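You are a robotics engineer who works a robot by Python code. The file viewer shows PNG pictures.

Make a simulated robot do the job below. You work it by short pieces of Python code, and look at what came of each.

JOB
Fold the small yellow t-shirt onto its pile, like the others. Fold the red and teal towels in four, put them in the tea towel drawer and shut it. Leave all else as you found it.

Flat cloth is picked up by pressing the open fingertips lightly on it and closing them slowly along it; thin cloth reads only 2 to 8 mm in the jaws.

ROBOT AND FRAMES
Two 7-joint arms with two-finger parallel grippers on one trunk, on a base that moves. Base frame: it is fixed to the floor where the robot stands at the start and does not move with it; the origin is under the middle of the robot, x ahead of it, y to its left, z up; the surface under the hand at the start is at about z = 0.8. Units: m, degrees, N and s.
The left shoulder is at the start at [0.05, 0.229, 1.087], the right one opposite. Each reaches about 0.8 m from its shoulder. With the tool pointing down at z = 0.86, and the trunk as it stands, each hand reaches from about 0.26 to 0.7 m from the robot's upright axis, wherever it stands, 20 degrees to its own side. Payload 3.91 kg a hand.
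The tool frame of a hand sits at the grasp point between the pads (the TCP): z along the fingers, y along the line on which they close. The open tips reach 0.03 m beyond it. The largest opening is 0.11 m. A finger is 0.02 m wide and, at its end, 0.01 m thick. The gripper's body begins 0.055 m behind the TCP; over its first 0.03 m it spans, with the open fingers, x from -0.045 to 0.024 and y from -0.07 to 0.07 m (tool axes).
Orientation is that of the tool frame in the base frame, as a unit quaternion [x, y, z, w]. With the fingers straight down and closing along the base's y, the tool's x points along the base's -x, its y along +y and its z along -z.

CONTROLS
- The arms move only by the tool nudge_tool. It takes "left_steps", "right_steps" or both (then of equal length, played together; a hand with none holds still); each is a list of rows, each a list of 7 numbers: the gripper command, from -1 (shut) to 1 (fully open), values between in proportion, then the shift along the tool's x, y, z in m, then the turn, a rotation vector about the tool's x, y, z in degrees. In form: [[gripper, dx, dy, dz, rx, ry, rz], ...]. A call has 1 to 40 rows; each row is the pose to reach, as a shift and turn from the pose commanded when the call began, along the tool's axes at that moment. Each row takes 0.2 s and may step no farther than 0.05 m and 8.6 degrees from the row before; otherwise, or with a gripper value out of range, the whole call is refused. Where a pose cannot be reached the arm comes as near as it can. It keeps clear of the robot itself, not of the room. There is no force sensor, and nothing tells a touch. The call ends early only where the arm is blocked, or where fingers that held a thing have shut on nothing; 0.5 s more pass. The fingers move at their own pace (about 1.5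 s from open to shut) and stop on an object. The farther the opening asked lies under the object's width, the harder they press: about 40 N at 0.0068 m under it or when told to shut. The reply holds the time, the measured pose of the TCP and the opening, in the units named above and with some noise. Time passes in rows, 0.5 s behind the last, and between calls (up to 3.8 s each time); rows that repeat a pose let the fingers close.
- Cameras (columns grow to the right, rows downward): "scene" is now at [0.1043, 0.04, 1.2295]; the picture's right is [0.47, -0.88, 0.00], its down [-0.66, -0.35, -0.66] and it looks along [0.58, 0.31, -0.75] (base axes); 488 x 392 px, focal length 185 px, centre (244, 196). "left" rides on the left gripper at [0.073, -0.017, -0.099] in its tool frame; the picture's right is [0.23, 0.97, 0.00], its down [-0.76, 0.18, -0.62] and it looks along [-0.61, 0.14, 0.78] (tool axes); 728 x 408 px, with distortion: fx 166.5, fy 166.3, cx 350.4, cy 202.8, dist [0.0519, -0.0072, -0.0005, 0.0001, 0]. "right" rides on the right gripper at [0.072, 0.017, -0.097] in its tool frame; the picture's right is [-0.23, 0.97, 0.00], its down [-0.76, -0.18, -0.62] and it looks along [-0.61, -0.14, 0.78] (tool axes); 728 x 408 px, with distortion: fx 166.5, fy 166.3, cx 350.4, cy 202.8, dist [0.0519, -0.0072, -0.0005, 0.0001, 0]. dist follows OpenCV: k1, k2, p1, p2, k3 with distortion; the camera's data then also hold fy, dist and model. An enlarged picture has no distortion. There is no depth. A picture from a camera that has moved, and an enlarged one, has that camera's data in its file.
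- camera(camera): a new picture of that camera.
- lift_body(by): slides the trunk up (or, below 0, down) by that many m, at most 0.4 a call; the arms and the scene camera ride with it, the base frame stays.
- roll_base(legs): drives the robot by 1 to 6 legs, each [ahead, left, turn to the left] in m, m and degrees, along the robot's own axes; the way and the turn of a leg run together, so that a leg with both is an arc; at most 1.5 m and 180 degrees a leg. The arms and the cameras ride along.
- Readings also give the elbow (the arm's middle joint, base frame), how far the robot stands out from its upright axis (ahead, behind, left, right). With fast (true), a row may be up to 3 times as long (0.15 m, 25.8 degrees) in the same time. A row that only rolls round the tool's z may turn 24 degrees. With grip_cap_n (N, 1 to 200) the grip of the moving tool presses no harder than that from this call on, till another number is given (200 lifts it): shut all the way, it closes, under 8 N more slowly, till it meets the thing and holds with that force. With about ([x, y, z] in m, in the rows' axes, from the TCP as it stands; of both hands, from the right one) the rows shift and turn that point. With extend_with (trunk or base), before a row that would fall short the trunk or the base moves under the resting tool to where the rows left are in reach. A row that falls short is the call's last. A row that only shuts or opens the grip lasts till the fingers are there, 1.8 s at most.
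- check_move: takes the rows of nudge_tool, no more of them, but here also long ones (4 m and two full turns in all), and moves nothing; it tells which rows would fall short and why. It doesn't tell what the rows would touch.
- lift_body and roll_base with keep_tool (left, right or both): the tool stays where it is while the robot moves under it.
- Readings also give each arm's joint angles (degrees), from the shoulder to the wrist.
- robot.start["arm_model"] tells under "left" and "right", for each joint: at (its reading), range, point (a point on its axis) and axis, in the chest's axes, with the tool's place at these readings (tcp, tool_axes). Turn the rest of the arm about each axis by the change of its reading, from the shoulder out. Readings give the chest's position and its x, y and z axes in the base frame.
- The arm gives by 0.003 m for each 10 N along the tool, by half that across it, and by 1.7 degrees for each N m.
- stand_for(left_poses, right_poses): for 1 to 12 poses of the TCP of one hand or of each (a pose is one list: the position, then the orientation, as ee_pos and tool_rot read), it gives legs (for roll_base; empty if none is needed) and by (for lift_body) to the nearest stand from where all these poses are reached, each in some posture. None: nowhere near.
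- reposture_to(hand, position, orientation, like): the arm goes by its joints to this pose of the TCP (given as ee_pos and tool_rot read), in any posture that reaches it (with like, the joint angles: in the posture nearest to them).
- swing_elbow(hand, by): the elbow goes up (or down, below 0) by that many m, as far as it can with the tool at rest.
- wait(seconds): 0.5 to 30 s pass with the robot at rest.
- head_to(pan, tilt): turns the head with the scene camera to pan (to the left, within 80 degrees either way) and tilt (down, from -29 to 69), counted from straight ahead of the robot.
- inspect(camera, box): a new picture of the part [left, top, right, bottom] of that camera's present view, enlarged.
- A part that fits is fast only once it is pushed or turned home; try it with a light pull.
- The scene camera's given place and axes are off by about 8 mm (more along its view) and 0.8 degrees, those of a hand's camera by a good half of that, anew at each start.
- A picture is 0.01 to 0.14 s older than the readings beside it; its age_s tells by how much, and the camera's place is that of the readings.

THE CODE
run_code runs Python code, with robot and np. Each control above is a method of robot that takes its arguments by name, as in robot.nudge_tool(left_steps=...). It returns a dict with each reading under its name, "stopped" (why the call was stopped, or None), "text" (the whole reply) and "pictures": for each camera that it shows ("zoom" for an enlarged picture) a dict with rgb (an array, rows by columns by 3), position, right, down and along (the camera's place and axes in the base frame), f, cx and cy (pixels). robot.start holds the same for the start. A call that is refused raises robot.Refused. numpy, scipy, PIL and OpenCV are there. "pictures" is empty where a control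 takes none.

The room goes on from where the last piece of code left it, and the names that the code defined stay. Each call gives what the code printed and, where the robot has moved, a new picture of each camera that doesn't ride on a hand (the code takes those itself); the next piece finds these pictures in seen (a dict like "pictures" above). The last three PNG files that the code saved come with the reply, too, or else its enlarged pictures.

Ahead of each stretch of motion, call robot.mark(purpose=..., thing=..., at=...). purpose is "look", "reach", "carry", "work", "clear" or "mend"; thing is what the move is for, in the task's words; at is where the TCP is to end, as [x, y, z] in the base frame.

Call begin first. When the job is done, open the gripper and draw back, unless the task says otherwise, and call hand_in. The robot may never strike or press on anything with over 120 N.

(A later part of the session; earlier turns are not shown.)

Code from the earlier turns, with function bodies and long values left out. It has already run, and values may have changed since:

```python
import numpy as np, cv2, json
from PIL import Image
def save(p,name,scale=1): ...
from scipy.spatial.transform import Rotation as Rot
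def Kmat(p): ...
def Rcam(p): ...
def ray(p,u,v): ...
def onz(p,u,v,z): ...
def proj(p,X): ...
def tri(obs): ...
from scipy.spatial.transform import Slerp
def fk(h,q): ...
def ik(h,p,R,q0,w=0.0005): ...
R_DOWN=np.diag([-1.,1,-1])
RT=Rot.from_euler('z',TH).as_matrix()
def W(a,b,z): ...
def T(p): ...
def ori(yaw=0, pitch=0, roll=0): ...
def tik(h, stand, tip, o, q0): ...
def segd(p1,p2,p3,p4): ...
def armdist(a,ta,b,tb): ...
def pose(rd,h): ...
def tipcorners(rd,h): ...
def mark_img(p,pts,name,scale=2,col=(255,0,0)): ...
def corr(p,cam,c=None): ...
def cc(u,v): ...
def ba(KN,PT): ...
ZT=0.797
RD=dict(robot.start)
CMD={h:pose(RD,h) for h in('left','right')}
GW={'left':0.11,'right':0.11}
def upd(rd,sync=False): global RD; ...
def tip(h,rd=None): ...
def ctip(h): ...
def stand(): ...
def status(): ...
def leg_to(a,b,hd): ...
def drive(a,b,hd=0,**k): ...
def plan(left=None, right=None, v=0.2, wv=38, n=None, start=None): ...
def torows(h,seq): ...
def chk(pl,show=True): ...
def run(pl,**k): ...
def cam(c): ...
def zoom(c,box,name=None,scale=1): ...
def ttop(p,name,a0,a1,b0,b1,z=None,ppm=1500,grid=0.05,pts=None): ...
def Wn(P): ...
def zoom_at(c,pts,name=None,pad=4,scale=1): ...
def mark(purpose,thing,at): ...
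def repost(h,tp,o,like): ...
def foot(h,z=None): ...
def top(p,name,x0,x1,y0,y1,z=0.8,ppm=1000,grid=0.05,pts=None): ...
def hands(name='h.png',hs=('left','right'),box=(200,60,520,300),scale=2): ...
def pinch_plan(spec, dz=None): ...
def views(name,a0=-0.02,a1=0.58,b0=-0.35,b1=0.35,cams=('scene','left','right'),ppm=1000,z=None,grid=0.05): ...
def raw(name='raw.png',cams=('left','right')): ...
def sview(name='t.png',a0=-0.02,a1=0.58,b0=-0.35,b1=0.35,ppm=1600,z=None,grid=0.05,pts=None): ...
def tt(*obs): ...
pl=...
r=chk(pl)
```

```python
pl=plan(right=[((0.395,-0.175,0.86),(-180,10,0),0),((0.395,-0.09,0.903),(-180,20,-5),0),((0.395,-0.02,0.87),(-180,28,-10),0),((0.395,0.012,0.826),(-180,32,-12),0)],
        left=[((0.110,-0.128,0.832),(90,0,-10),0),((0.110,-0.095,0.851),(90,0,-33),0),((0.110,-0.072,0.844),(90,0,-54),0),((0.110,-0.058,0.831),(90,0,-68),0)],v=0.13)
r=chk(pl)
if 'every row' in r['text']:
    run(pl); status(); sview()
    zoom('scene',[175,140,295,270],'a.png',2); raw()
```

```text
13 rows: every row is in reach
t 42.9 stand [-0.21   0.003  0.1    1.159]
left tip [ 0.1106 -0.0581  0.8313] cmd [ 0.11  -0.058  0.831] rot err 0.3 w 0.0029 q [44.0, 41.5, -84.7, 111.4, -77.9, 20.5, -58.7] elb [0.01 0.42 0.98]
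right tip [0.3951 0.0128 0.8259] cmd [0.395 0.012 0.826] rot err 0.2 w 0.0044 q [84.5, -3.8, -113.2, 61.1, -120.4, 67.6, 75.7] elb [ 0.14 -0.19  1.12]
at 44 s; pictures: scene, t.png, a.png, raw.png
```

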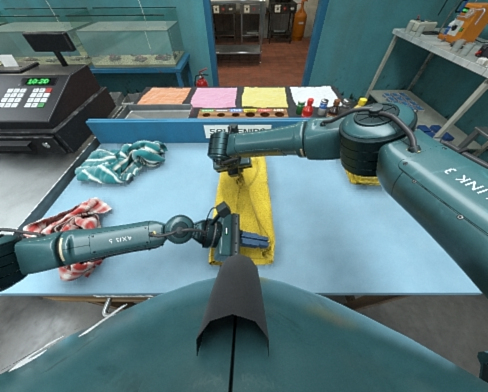

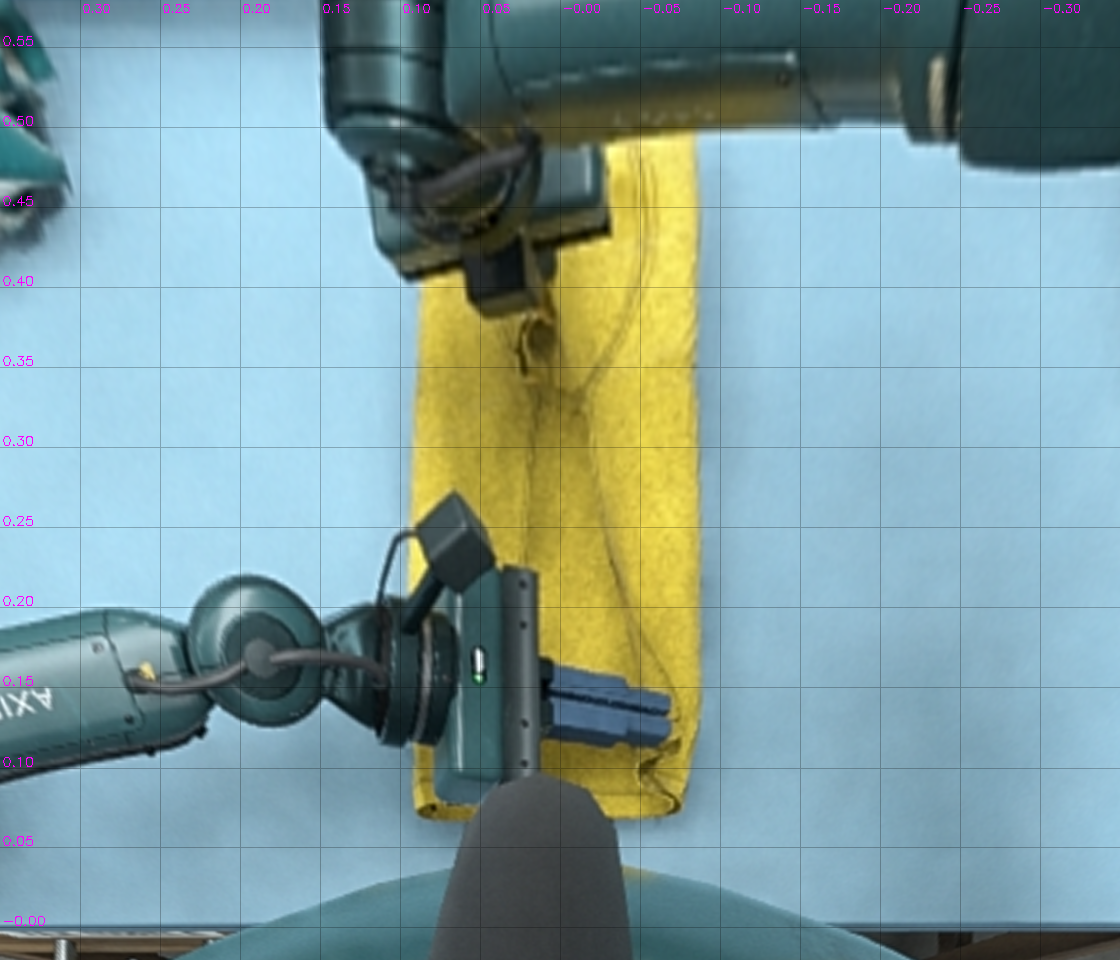

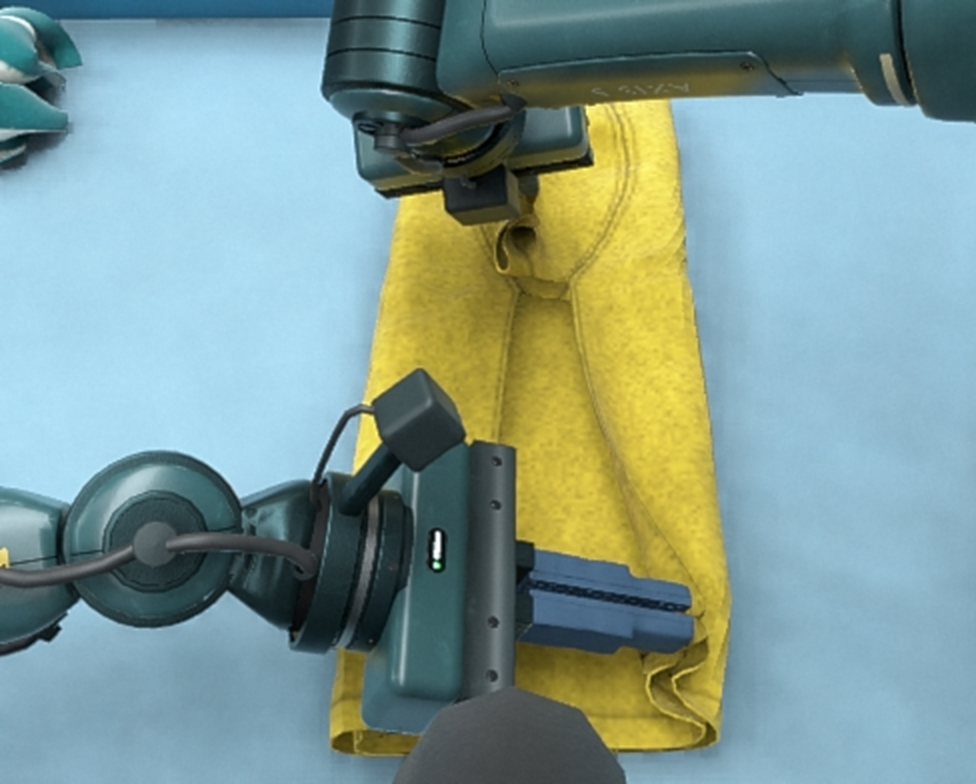

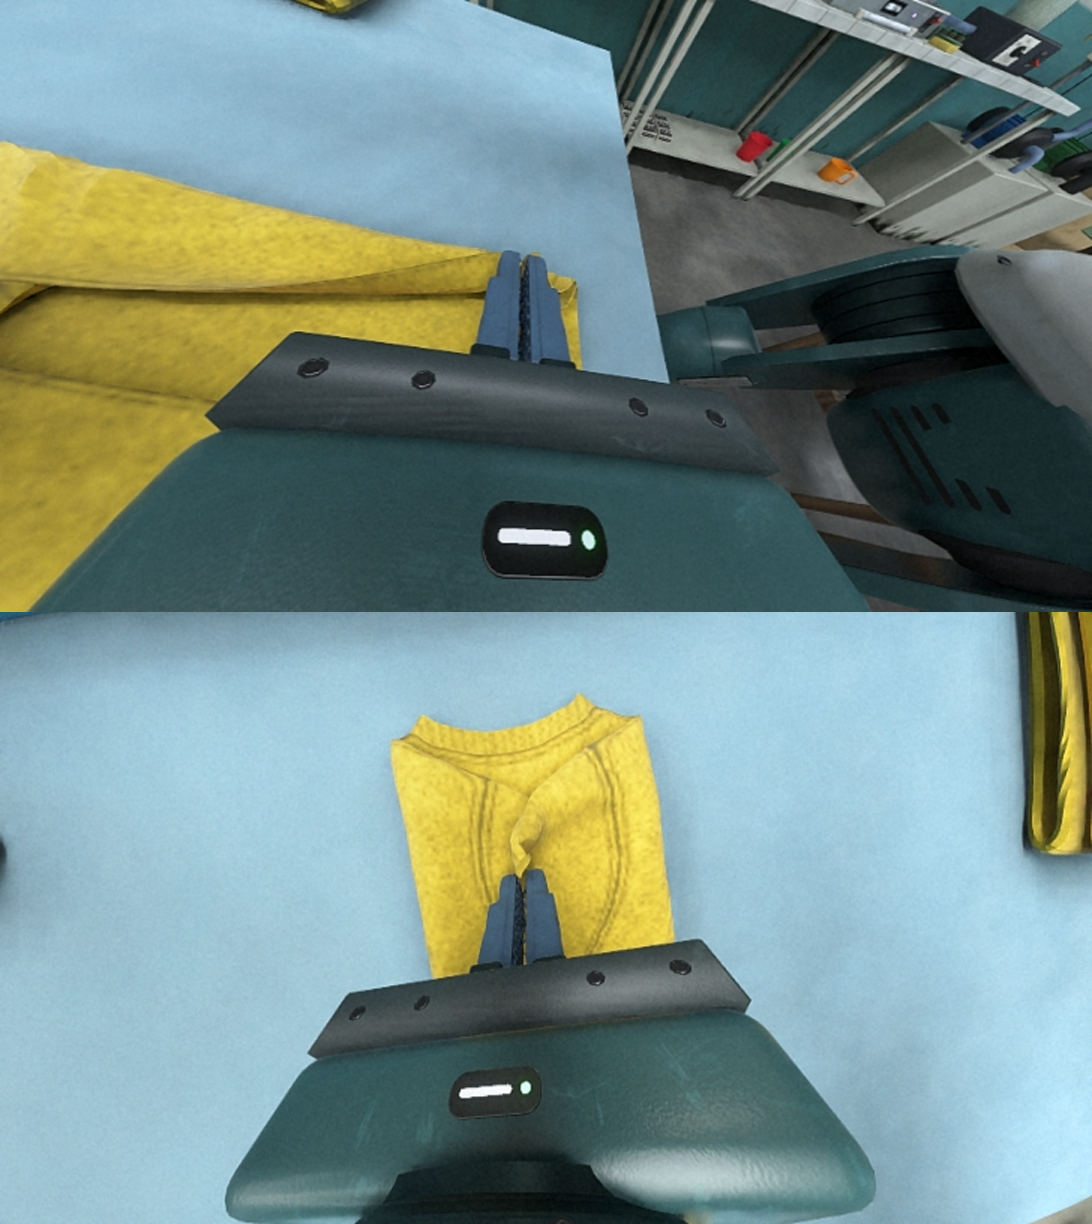

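```python
pl=plan(right=[((0.393,0.008,0.828),(-180,32,-3),0.052),((0.385,0.015,0.826),(-180,32,7),0.052),((0.378,0.10,0.824),(-180,33,10),0.052),((0.36,0.10,0.88),(-180,33,10),0.052),((0.27,-0.12,0.95),(-180,25,10),0.045)],
        left=[((0.110,-0.056,0.831),(90,0,-68),0.035),((0.110,-0.035,0.835),(90,0,-66),0.04),((0.10,0.06,0.87),(90,0,-55),0.04),((0.10,0.12,0.90),(95,0,-42),0.04),((0.11,0.16,0.93),(110,0,-20),0.04)],v=[0.1,0.1,0.1,0.15,0.22],n=[3,None,None,None,None])
r=chk(pl)
if 'every row' in r['text']:
    mark('clear','small yellow t-shirt, right side',(0.27,-0.12,0.97))
    run(pl); status(); sview(); raw()
```

```text
22 rows: every row is in reach
t 48.4 stand [-0.21   0.003  0.1    1.158]
left tip [0.1102 0.1598 0.9303] cmd [0.11 0.16 0.93] rot err 0.3 w 0.0405 q [77.6, 66.3, -81.0, 134.2, -87.5, 73.2, -3.5] elb [-0.02  0.51  1.13]
right tip [ 0.2692 -0.1193  0.9496] cmd [ 0.27 -0.12  0.95] rot err 0.5 w 0.0462 q [99.6, 44.3, -103.4, 117.8, -109.6, 65.2, 81.4] elb [ 0.07 -0.43  1.19]
at 48 s; pictures: scene, t.png, raw.png
```

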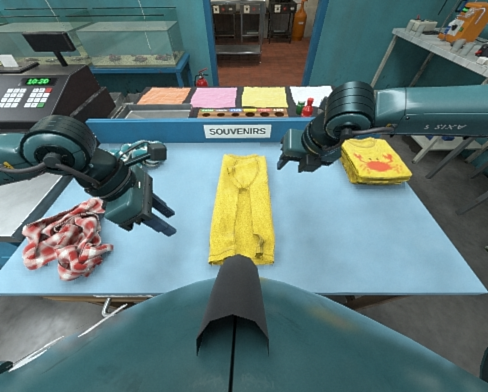

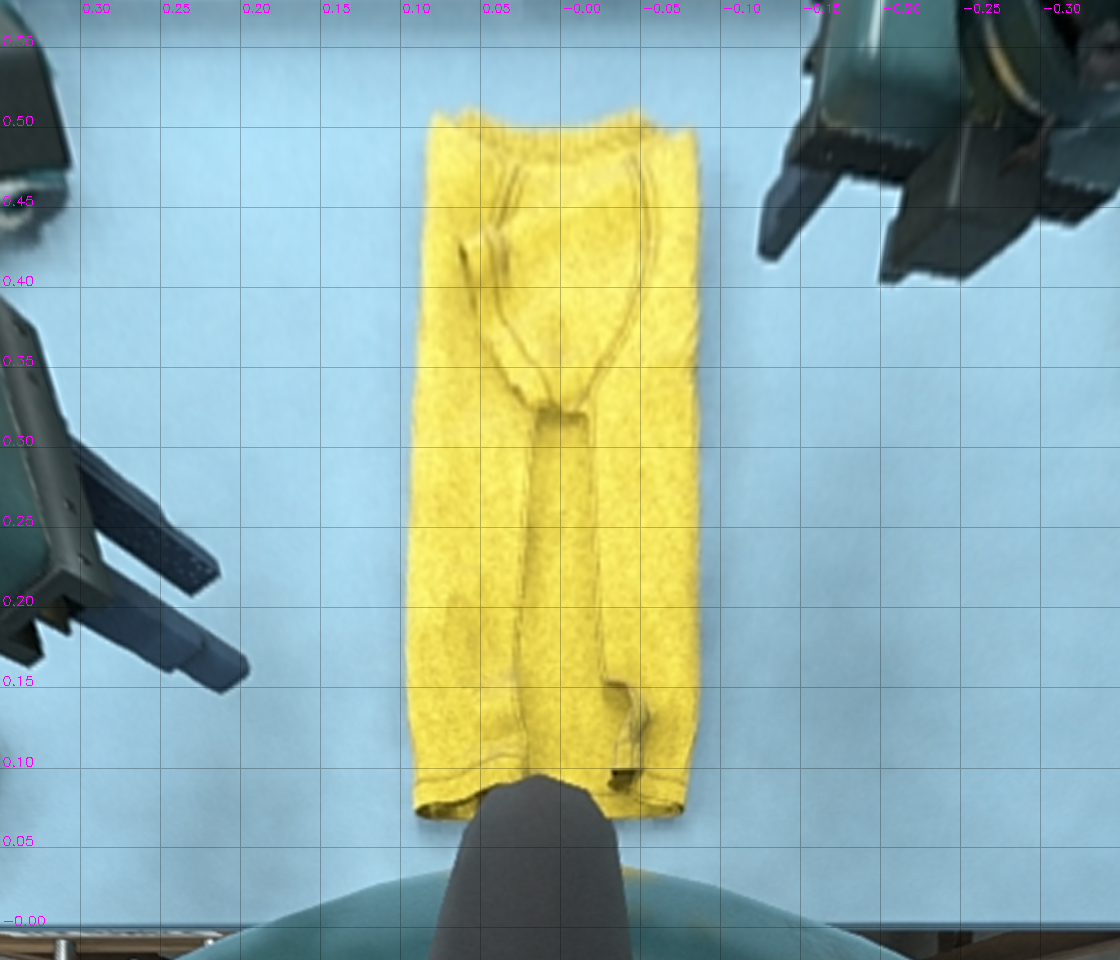

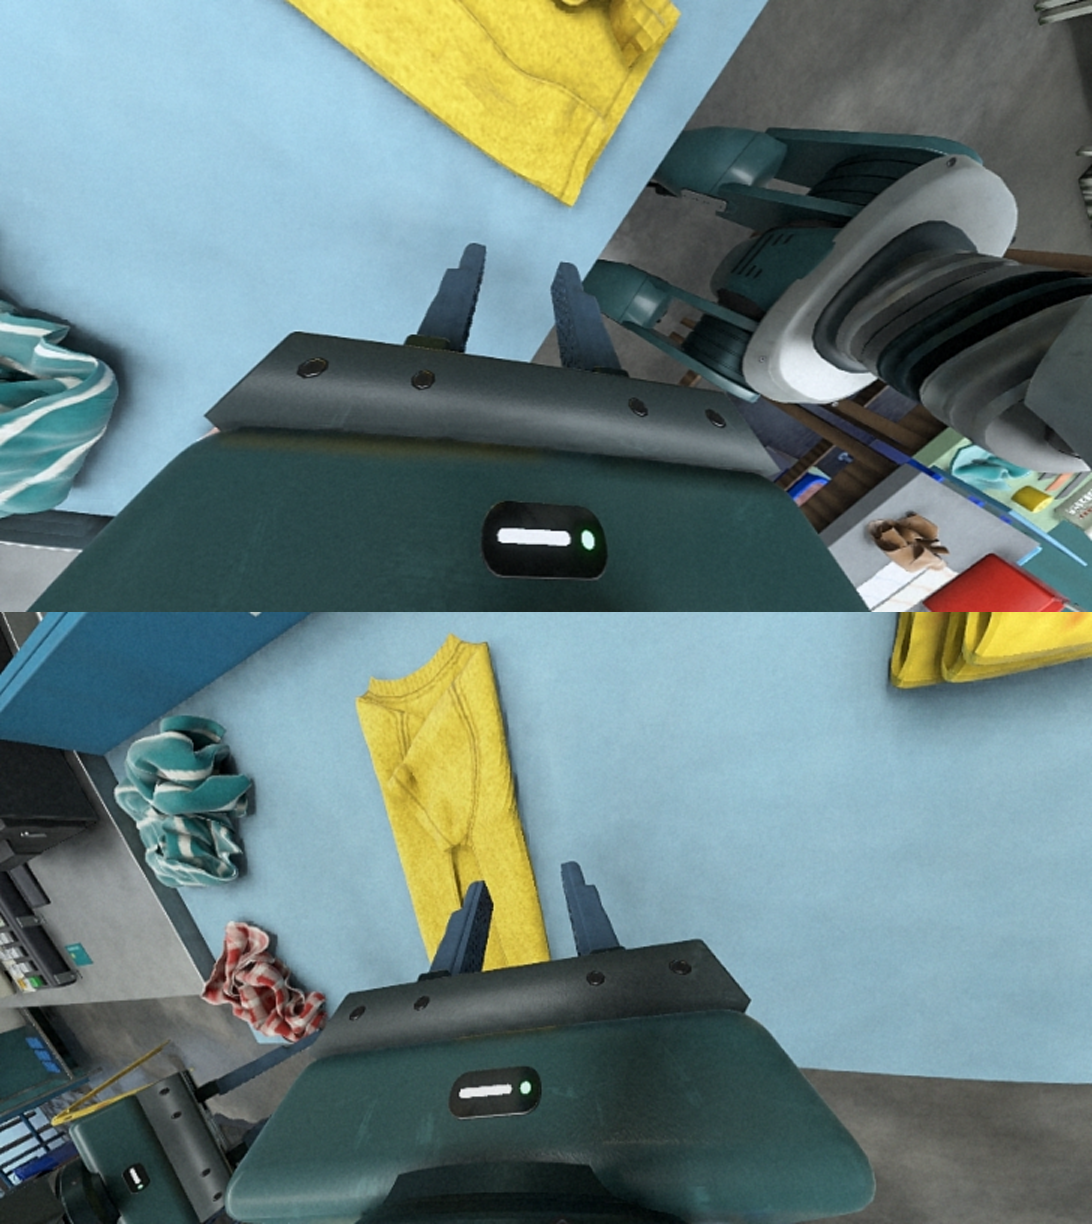

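```python
zoom('scene',[203,218,283,272],'a.png',2)
zc=zoom('right',(225,5,365,125),'b.png',1.5)
zd=zoom('left',(330,0,470,90),'c.png',1.5)
```

```text
at 48 s; pictures: a.png, b.png, c.png
```

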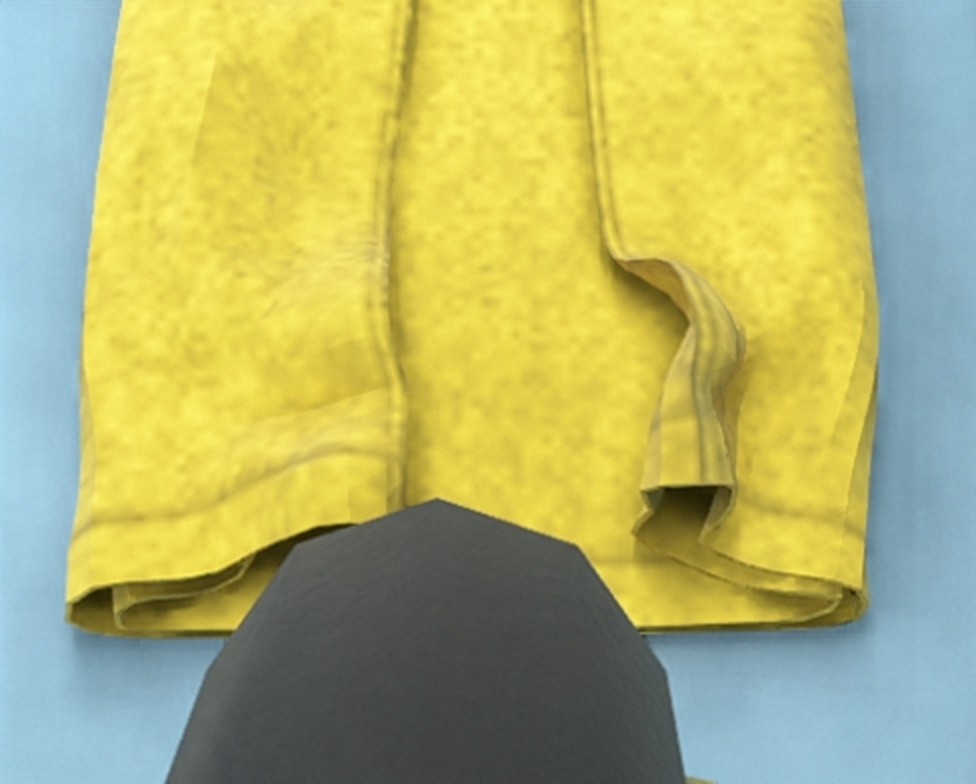

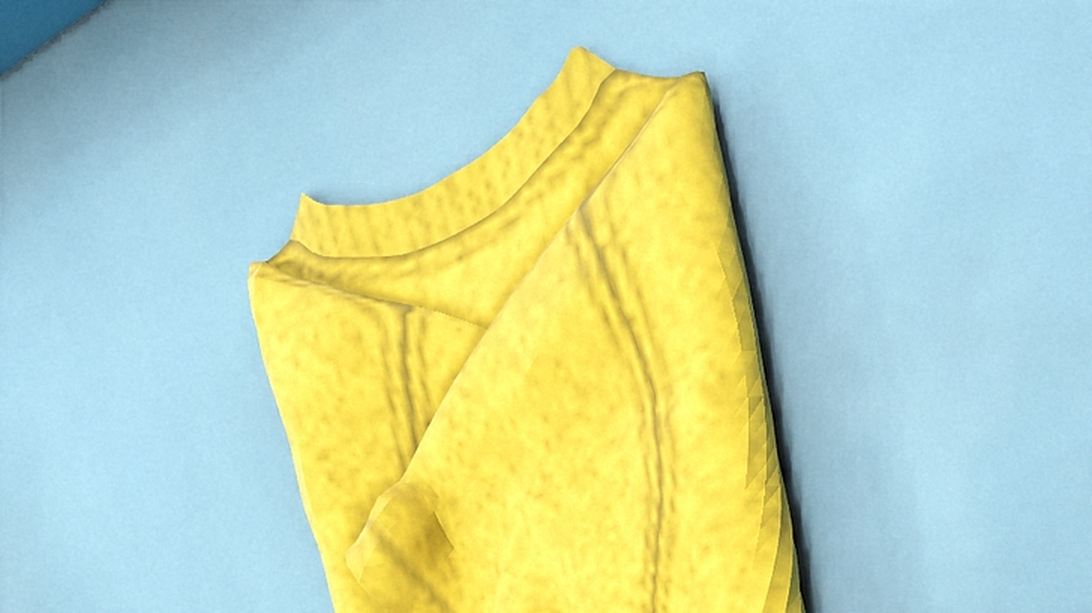

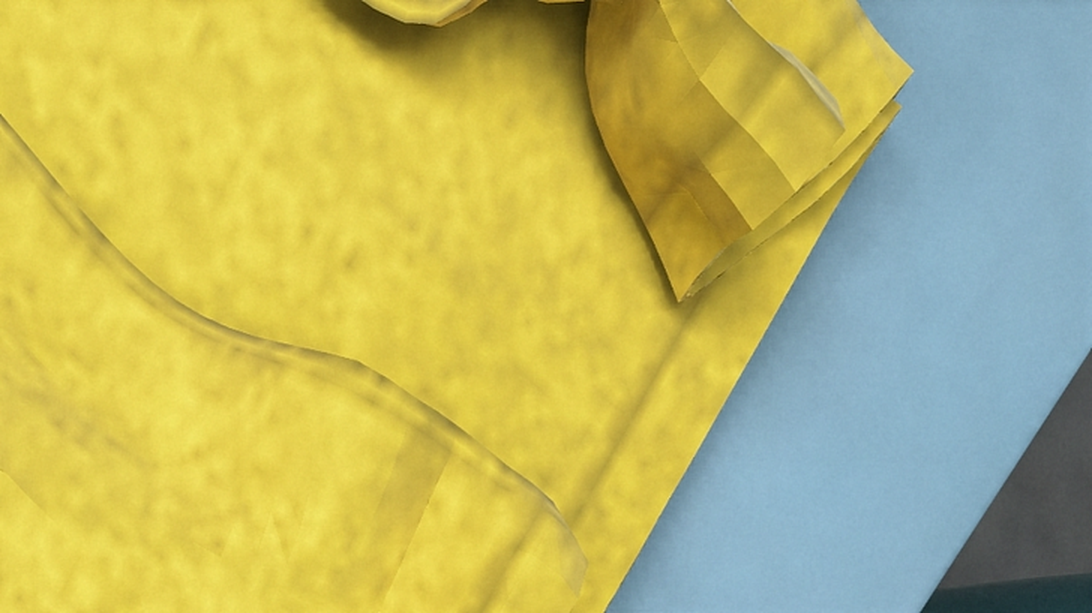

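```python
def o2(psi,tau,spin=0):
    # fingers lean toward heading psi by tau, camera on top; spin about the tool axis
    return RT@Rot.from_euler('z',psi,degrees=True).as_matrix()@Rot.from_euler('y',-tau,degrees=True).as_matrix()@Rot.from_euler('z',180+spin,degrees=True).as_matrix()@R_DOWN
def hd(psi): return np.array([np.cos(np.radians(psi)),np.sin(np.radians(psi)),0])
def at(p,z): return (p[0],p[1],z)
pL=np.array([0.467,0.057,0])+0.007*hd(-55); pR=np.array([0.465,-0.060,0])+0.007*hd(55)
pl=plan(left=[((0.10,-0.05,0.87),o2(-90,15),0.02),((0.10,-0.072,0.816),o2(-90,12),0.02),((0.10,0.0,0.814),o2(-90,12),0.02),((0.25,0.06,0.88),o2(-75,22),0.035),(at(pL,0.85),o2(-55,35),0.042),(at(pL,0.828),o2(-55,35),0.042)],
        right=[((0.33,-0.14,0.93),o2(15,28),0.046),((0.35,-0.14,0.92),o2(22,29),0.046),((0.38,-0.13,0.91),o2(32,31),0.046),((0.43,-0.10,0.88),o2(45,33),0.042),(at(pR,0.85),o2(55,35),0.042),(at(pR,0.828),o2(55,35),0.042)],v=[0.22,0.12,0.09,0.22,0.22,0.1])
r=chk(pl)
if 'every row' in r['text']:
    mark('reach','small yellow t-shirt, smooth the hem, then its shoulder corners',at(pL,0.85))
    run(pl); status()
    def foot(h,z=None):
        tc=np.array([T(x) for x in tipcorners(RD,h)]); tc[:,2]=ZT+0.008 if z is None else z; return tc
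    a=ttop(cam('left'),None,0.36,0.56,-0.12,0.12,z=0.808,ppm=3000,grid=0.02,pts=foot('left'));b=ttop(cam('right'),None,0.36,0.56,-0.12,0.12,z=0.808,ppm=3000,grid=0.02,pts=foot('right'))
    Image.fromarray(np.hstack([a,b])).save('b.png'); raw(); sview()
```

```text
28 rows: every row is in reach
t 54.5 stand [-0.21   0.003  0.1    1.158]
left tip [0.4712 0.0501 0.8277] cmd [0.471  0.0513 0.828 ] rot err 0.2 w 0.0422 q [71.1, 12.1, -78.4, 40.2, -87.7, 50.4, -35.8] elb [0.13 0.27 1.06]
right tip [ 0.4685 -0.0537  0.8274] cmd [ 0.469  -0.0543  0.828 ] rot err 0.2 w 0.0433 q [75.5, 13.0, -91.3, 41.0, -75.3, 46.3, -36.6] elb [ 0.13 -0.28  1.08]
at 54 s; pictures: scene, b.png, raw.png, t.png
```

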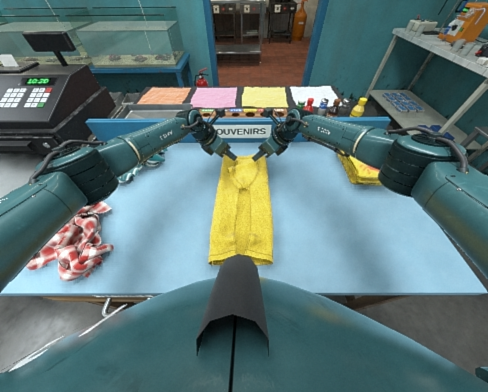

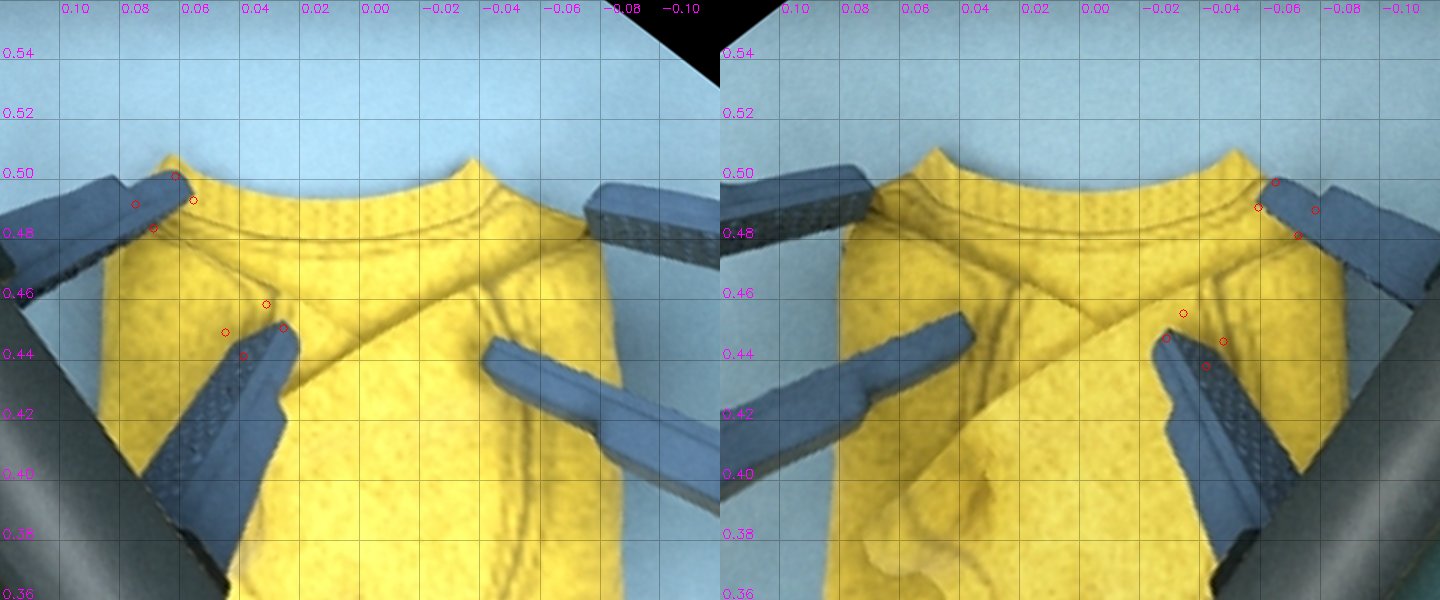

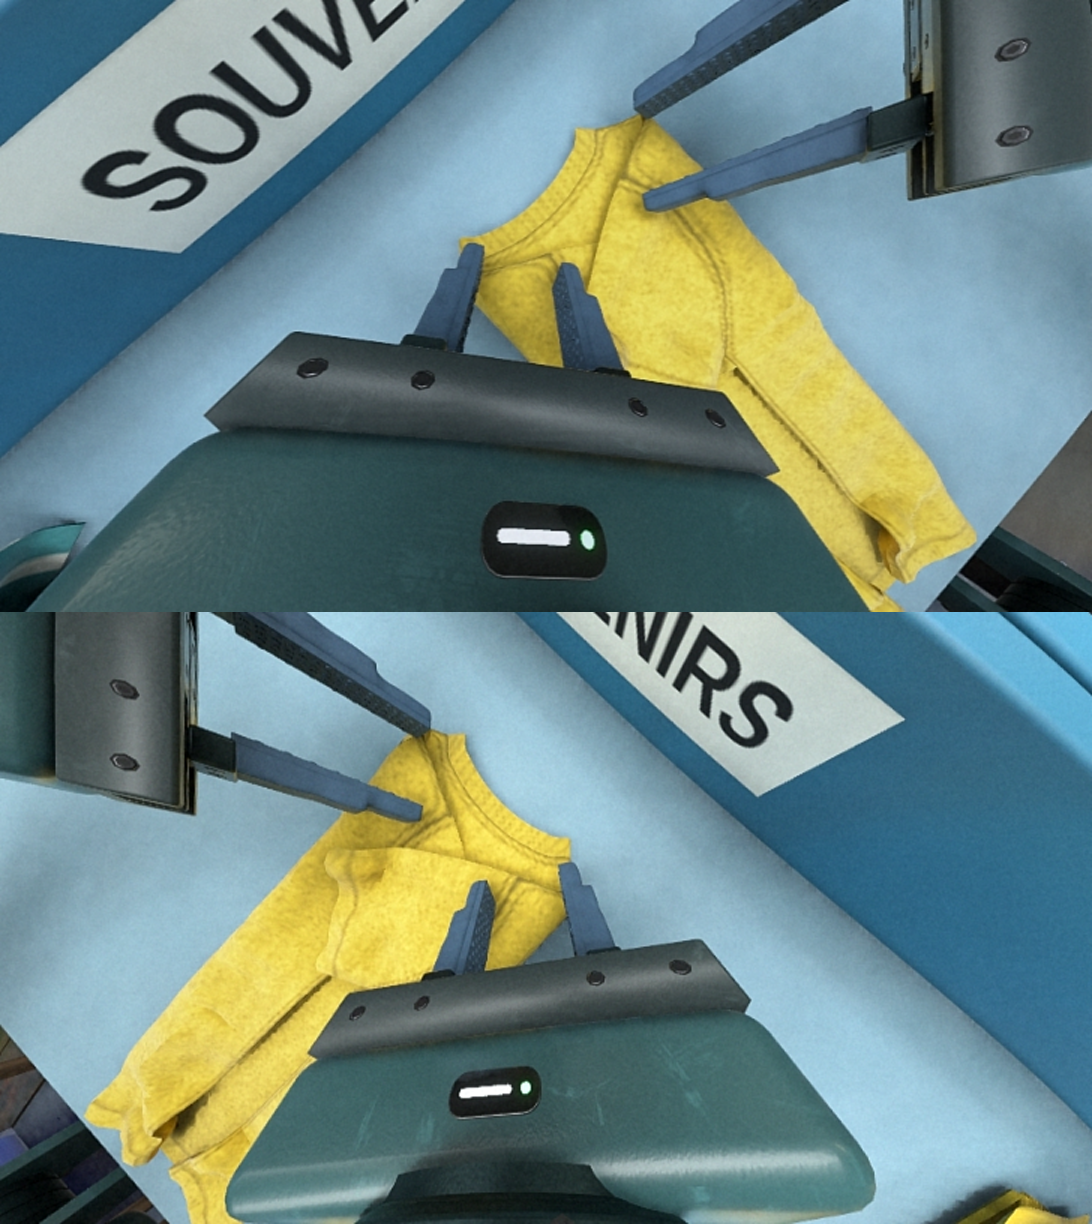

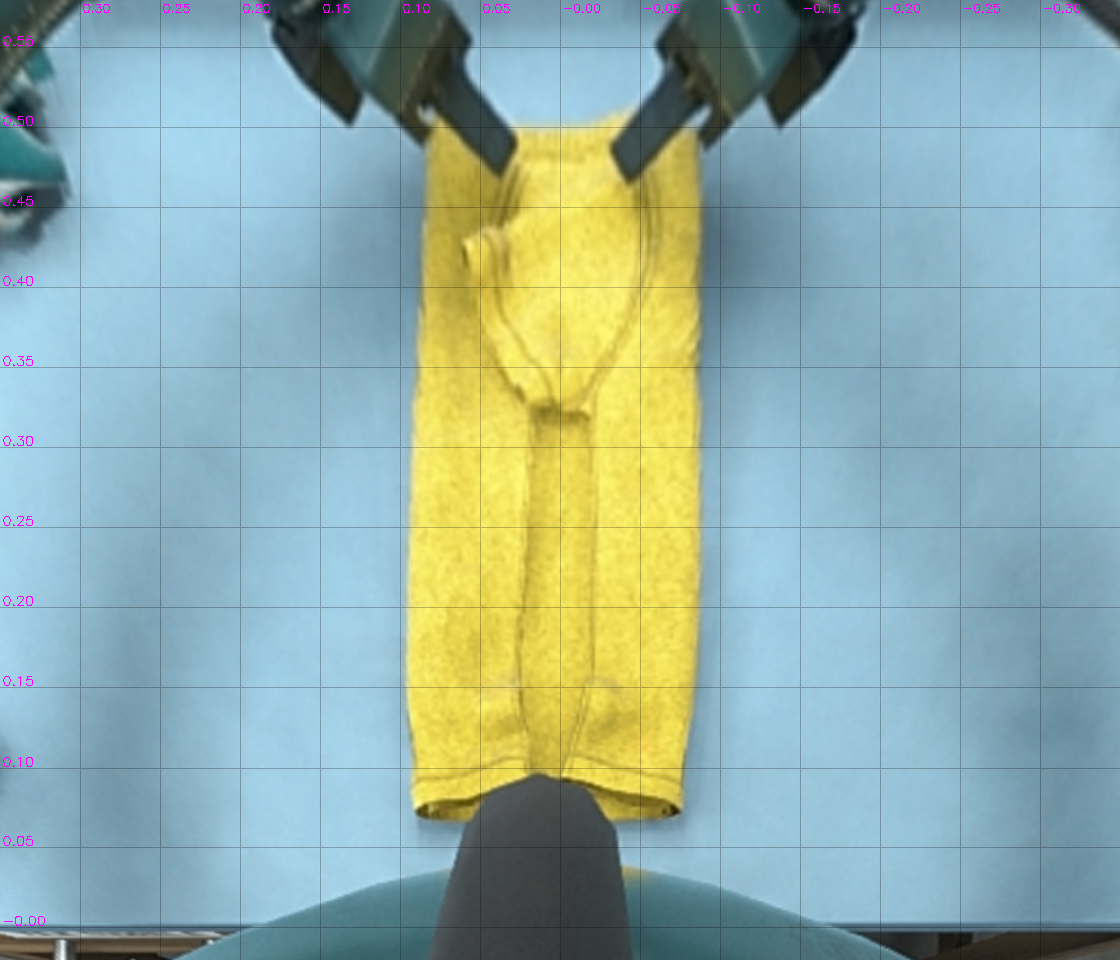

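```python
pL=pL+[-0.007,0.001,0]; pR=pR+[-0.008,0,0]
pl=plan(left=[(at(pL,0.814),o2(-55,35),0.042),(at(pL,0.8055),o2(-55,35),0.042)],right=[(at(pR,0.814),o2(55,35),0.042),(at(pR,0.8055),o2(55,35),0.042)],n=[2,2])
run(pl); status()
dz={h:tip(h)[2]-ctip(h)[2] for h in CMD}; print(dz)
if min(dz.values())>0.001:
    mark('work','small yellow t-shirt, fold it in half',(0.12,0.045,0.86))
    run(pinch_plan({'left':-0.016*hd(35)+[0,0,dz['left']-0.003],'right':-0.016*hd(-35)+[0,0,dz['right']-0.003]})); status()
hands(box=(250,130,470,270)); sview()
```

```text
t 55.6 stand [-0.21   0.003  0.1    1.158]
left tip [0.4638 0.0517 0.8089] cmd [0.464  0.0523 0.8055] rot err 0.4 w 0.0422 q [69.0, 12.7, -78.7, 41.1, -88.1, 48.3, -36.2] elb [0.12 0.28 1.05]
right tip [ 0.4605 -0.0533  0.8079] cmd [ 0.461  -0.0543  0.8055] rot err 0.1 w 0.0414 q [73.5, 13.6, -91.8, 42.2, -76.0, 43.9, -36.3] elb [ 0.13 -0.28  1.07]
{'left': np.float64(0.0034499370415526087), 'right': np.float64(0.00235135686356025)}
t 57.5 stand [-0.21   0.003  0.1    1.158]
left tip [0.4517 0.0426 0.8087] cmd [0.4509 0.0431 0.8059] rot err 0.2 w 0.0042 q [68.9, 14.7, -80.6, 47.3, -90.6, 47.2, -30.5] elb [0.12 0.29 1.05]
right tip [ 0.4483 -0.045   0.8081] cmd [ 0.4479 -0.0451  0.8049] rot err 0.5 w 0.0025 q [74.1, 15.9, -94.2, 49.2, -79.0, 41.3, -30.0] elb [ 0.13 -0.3   1.07]
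at 58 s; pictures: scene, h.png, t.png
```

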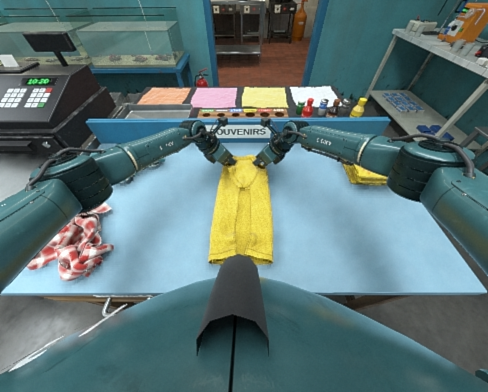

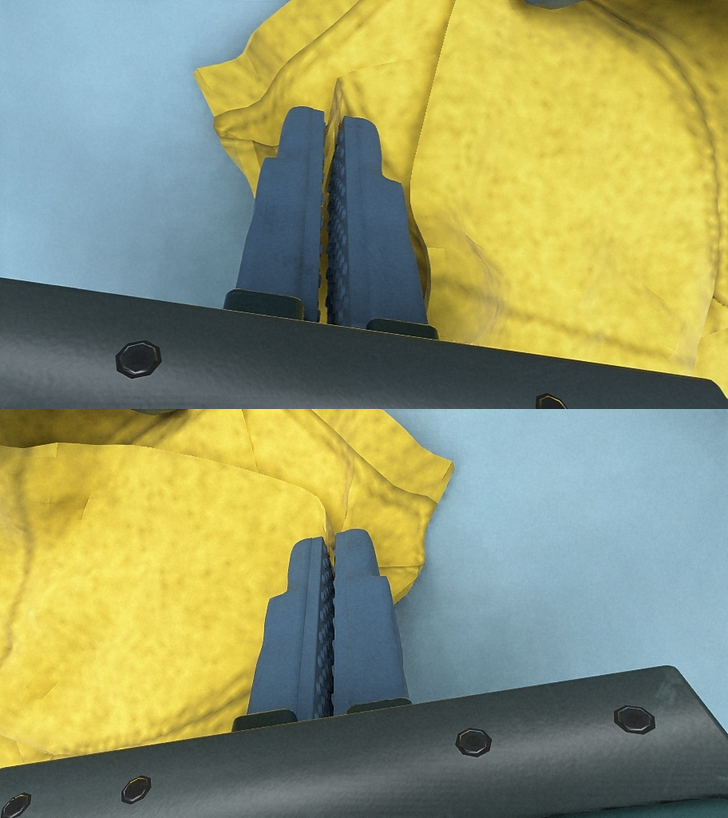

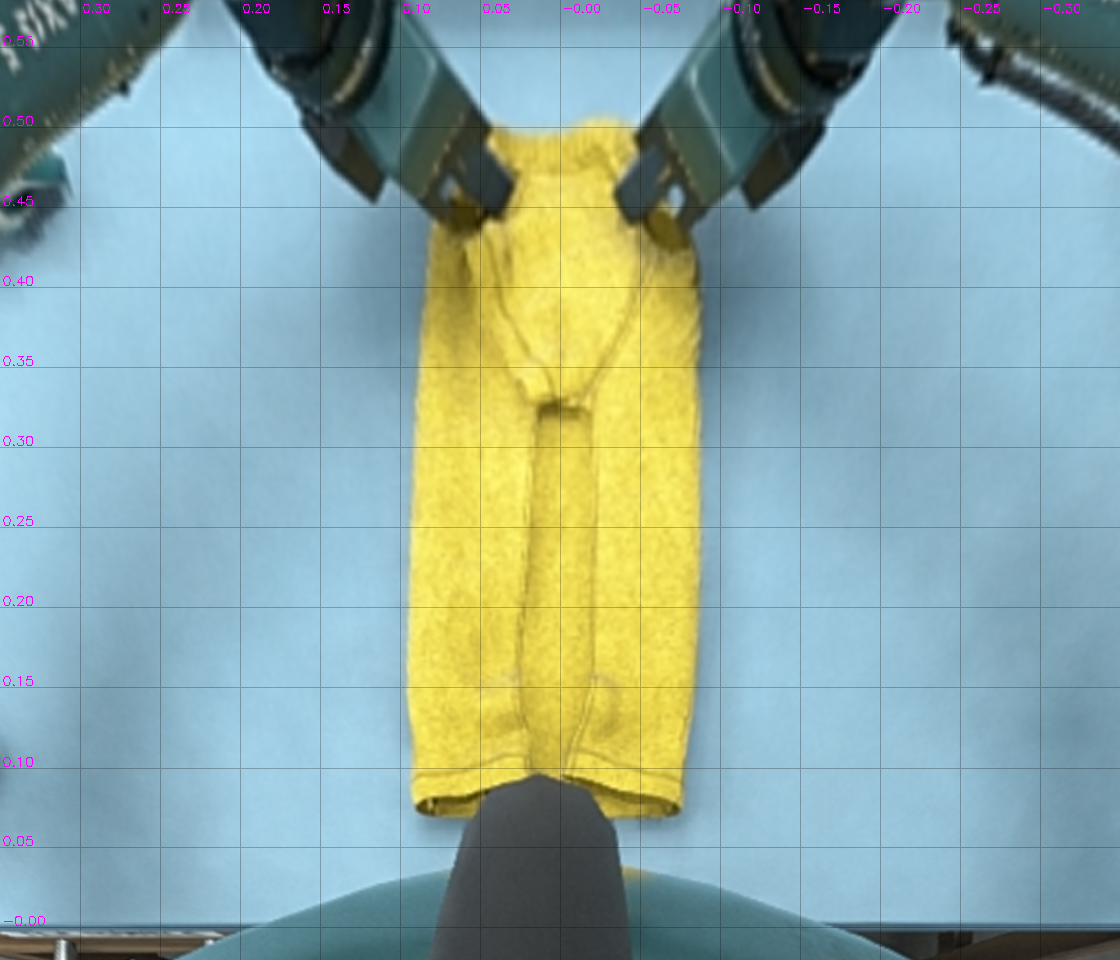

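```python
def rotb(R,deg): return RT@Rot.from_euler('y',-deg,degrees=True).as_matrix()@RT.T@R
RL,RR=CMD['left'][1],CMD['right'][1]
arc=[(0.425,0.87,6,0.001),(0.36,0.935,12,0.003),(0.27,0.945,18,0.005),(0.20,0.90,24,0.007),(0.168,0.852,28,0.008)]
pl=plan(left=[((a+0.002,0.044+db,z),rotb(RL,d),0) for a,z,d,db in arc],right=[((a-0.001,-0.046+db,z),rotb(RR,d),0) for a,z,d,db in arc],v=0.14)
r=chk(pl)
if 'every row' in r['text']:
    run(pl); status(); sview(); raw(); zoom('scene',[185,165,295,270],'a.png',2)
```

```text
17 rows: left hand would fall short: row 15, 16, 17 (row 15: joint 5 at its end (1 is at the shoulder); short by 0.007 m and 0.0 degrees; another posture of the arm reaches the last pose; with extend_with the robot looks for a place from which the rows are in reach)
right hand would fall short: row 15, 16, 17 (row 15: joint 5 at its end (1 is at the shoulder); short by 0.018 m and 1.0 degrees; another posture of the arm reaches the last pose; with extend_with the robot looks for a place from which the rows are in reach)
at 58 s; pictures: scene
```

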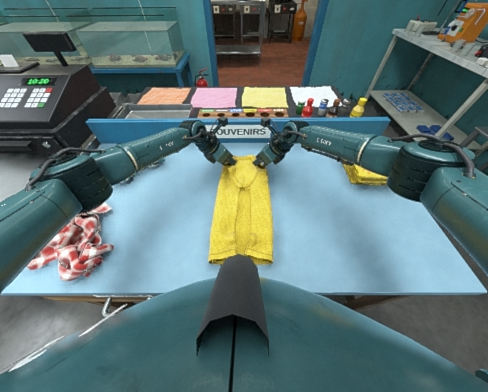

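```python
def mk(endL,endR,extra=True):
    sl=Slerp([0,1],Rot.from_matrix([RL,endL]));sr=Slerp([0,1],Rot.from_matrix([RR,endR]))
    A=[(0.425,0.87,.15,0.001),(0.36,0.935,.4,0.003),(0.27,0.945,.65,0.005),(0.20,0.90,.88,0.007),(0.168,0.852,1,0.008)]+([(0.13,0.84,1,0.008)] if extra else [])
    return plan(left=[((a+0.002,0.044+db,z),sl(d).as_matrix(),0) for a,z,d,db in A],right=[((a-0.001,-0.046+db,z),sr(d).as_matrix(),0) for a,z,d,db in A],v=0.14)
for nm,eL,eR in [('d15',rotb(RL,15),rotb(RR,15)),('d5',rotb(RL,5),rotb(RR,5)),('psi90',o2(-90,35),o2(90,35)),('psi90+20',rotb(o2(-90,35),20),rotb(o2(90,35),20)),('psi90+40',rotb(o2(-90,35),40),rotb(o2(90,35),40)),('psi90,45+40',rotb(o2(-90,45),40),rotb(o2(90,45),40))]:
    print(nm); chk(mk(eL,eR))
```

```text
d15
19 rows: right hand would fall short: row 19 (row 19: joint 5 at its end (1 is at the shoulder); short by 0.016 m and 0.0 degrees; another posture of the arm reaches the last pose; with extend_with the robot looks for a place from which the rows are in reach)
d5
19 rows: every row is in reach
psi90
19 rows: every row is in reach
psi90+20
19 rows: every row is in reach
psi90+40
19 rows: every row is in reach
psi90,45+40
19 rows: every row is in reach
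at 58 s; pictures: scene
```

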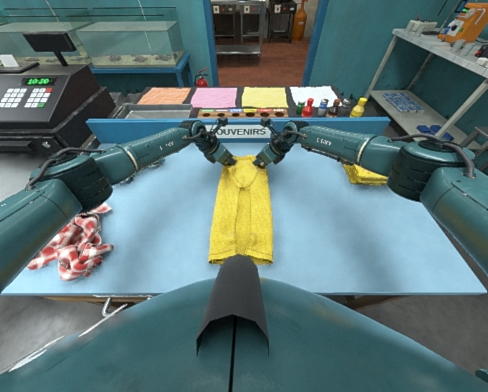

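```python
eL,eR=rotb(o2(-90,35),38),rotb(o2(90,35),38)
pl=mk(eL,eR,False); r=chk(pl)
if 'every row' in r['text']:
    run(pl); status(); sview(); raw(); zoom('scene',[185,165,295,270],'a.png',2)
```

```text
17 rows: every row is in reach
t 61.6 stand [-0.21   0.003  0.1    1.157]
left tip [0.1693 0.0514 0.8522] cmd [0.17  0.052 0.852] rot err 0.2 w 0.004 q [58.4, 53.9, -94.9, 132.9, -162.8, 43.7, -0.5] elb [0.01 0.47 1.05]
right tip [ 0.1672 -0.0375  0.8523] cmd [ 0.167 -0.038  0.852] rot err 0.2 w 0.0025 q [57.9, 51.0, -94.7, 132.5, -163.7, 45.7, 0.5] elb [ 0.01 -0.46  1.04]
at 62 s; pictures: scene, t.png, raw.png, a.png
```

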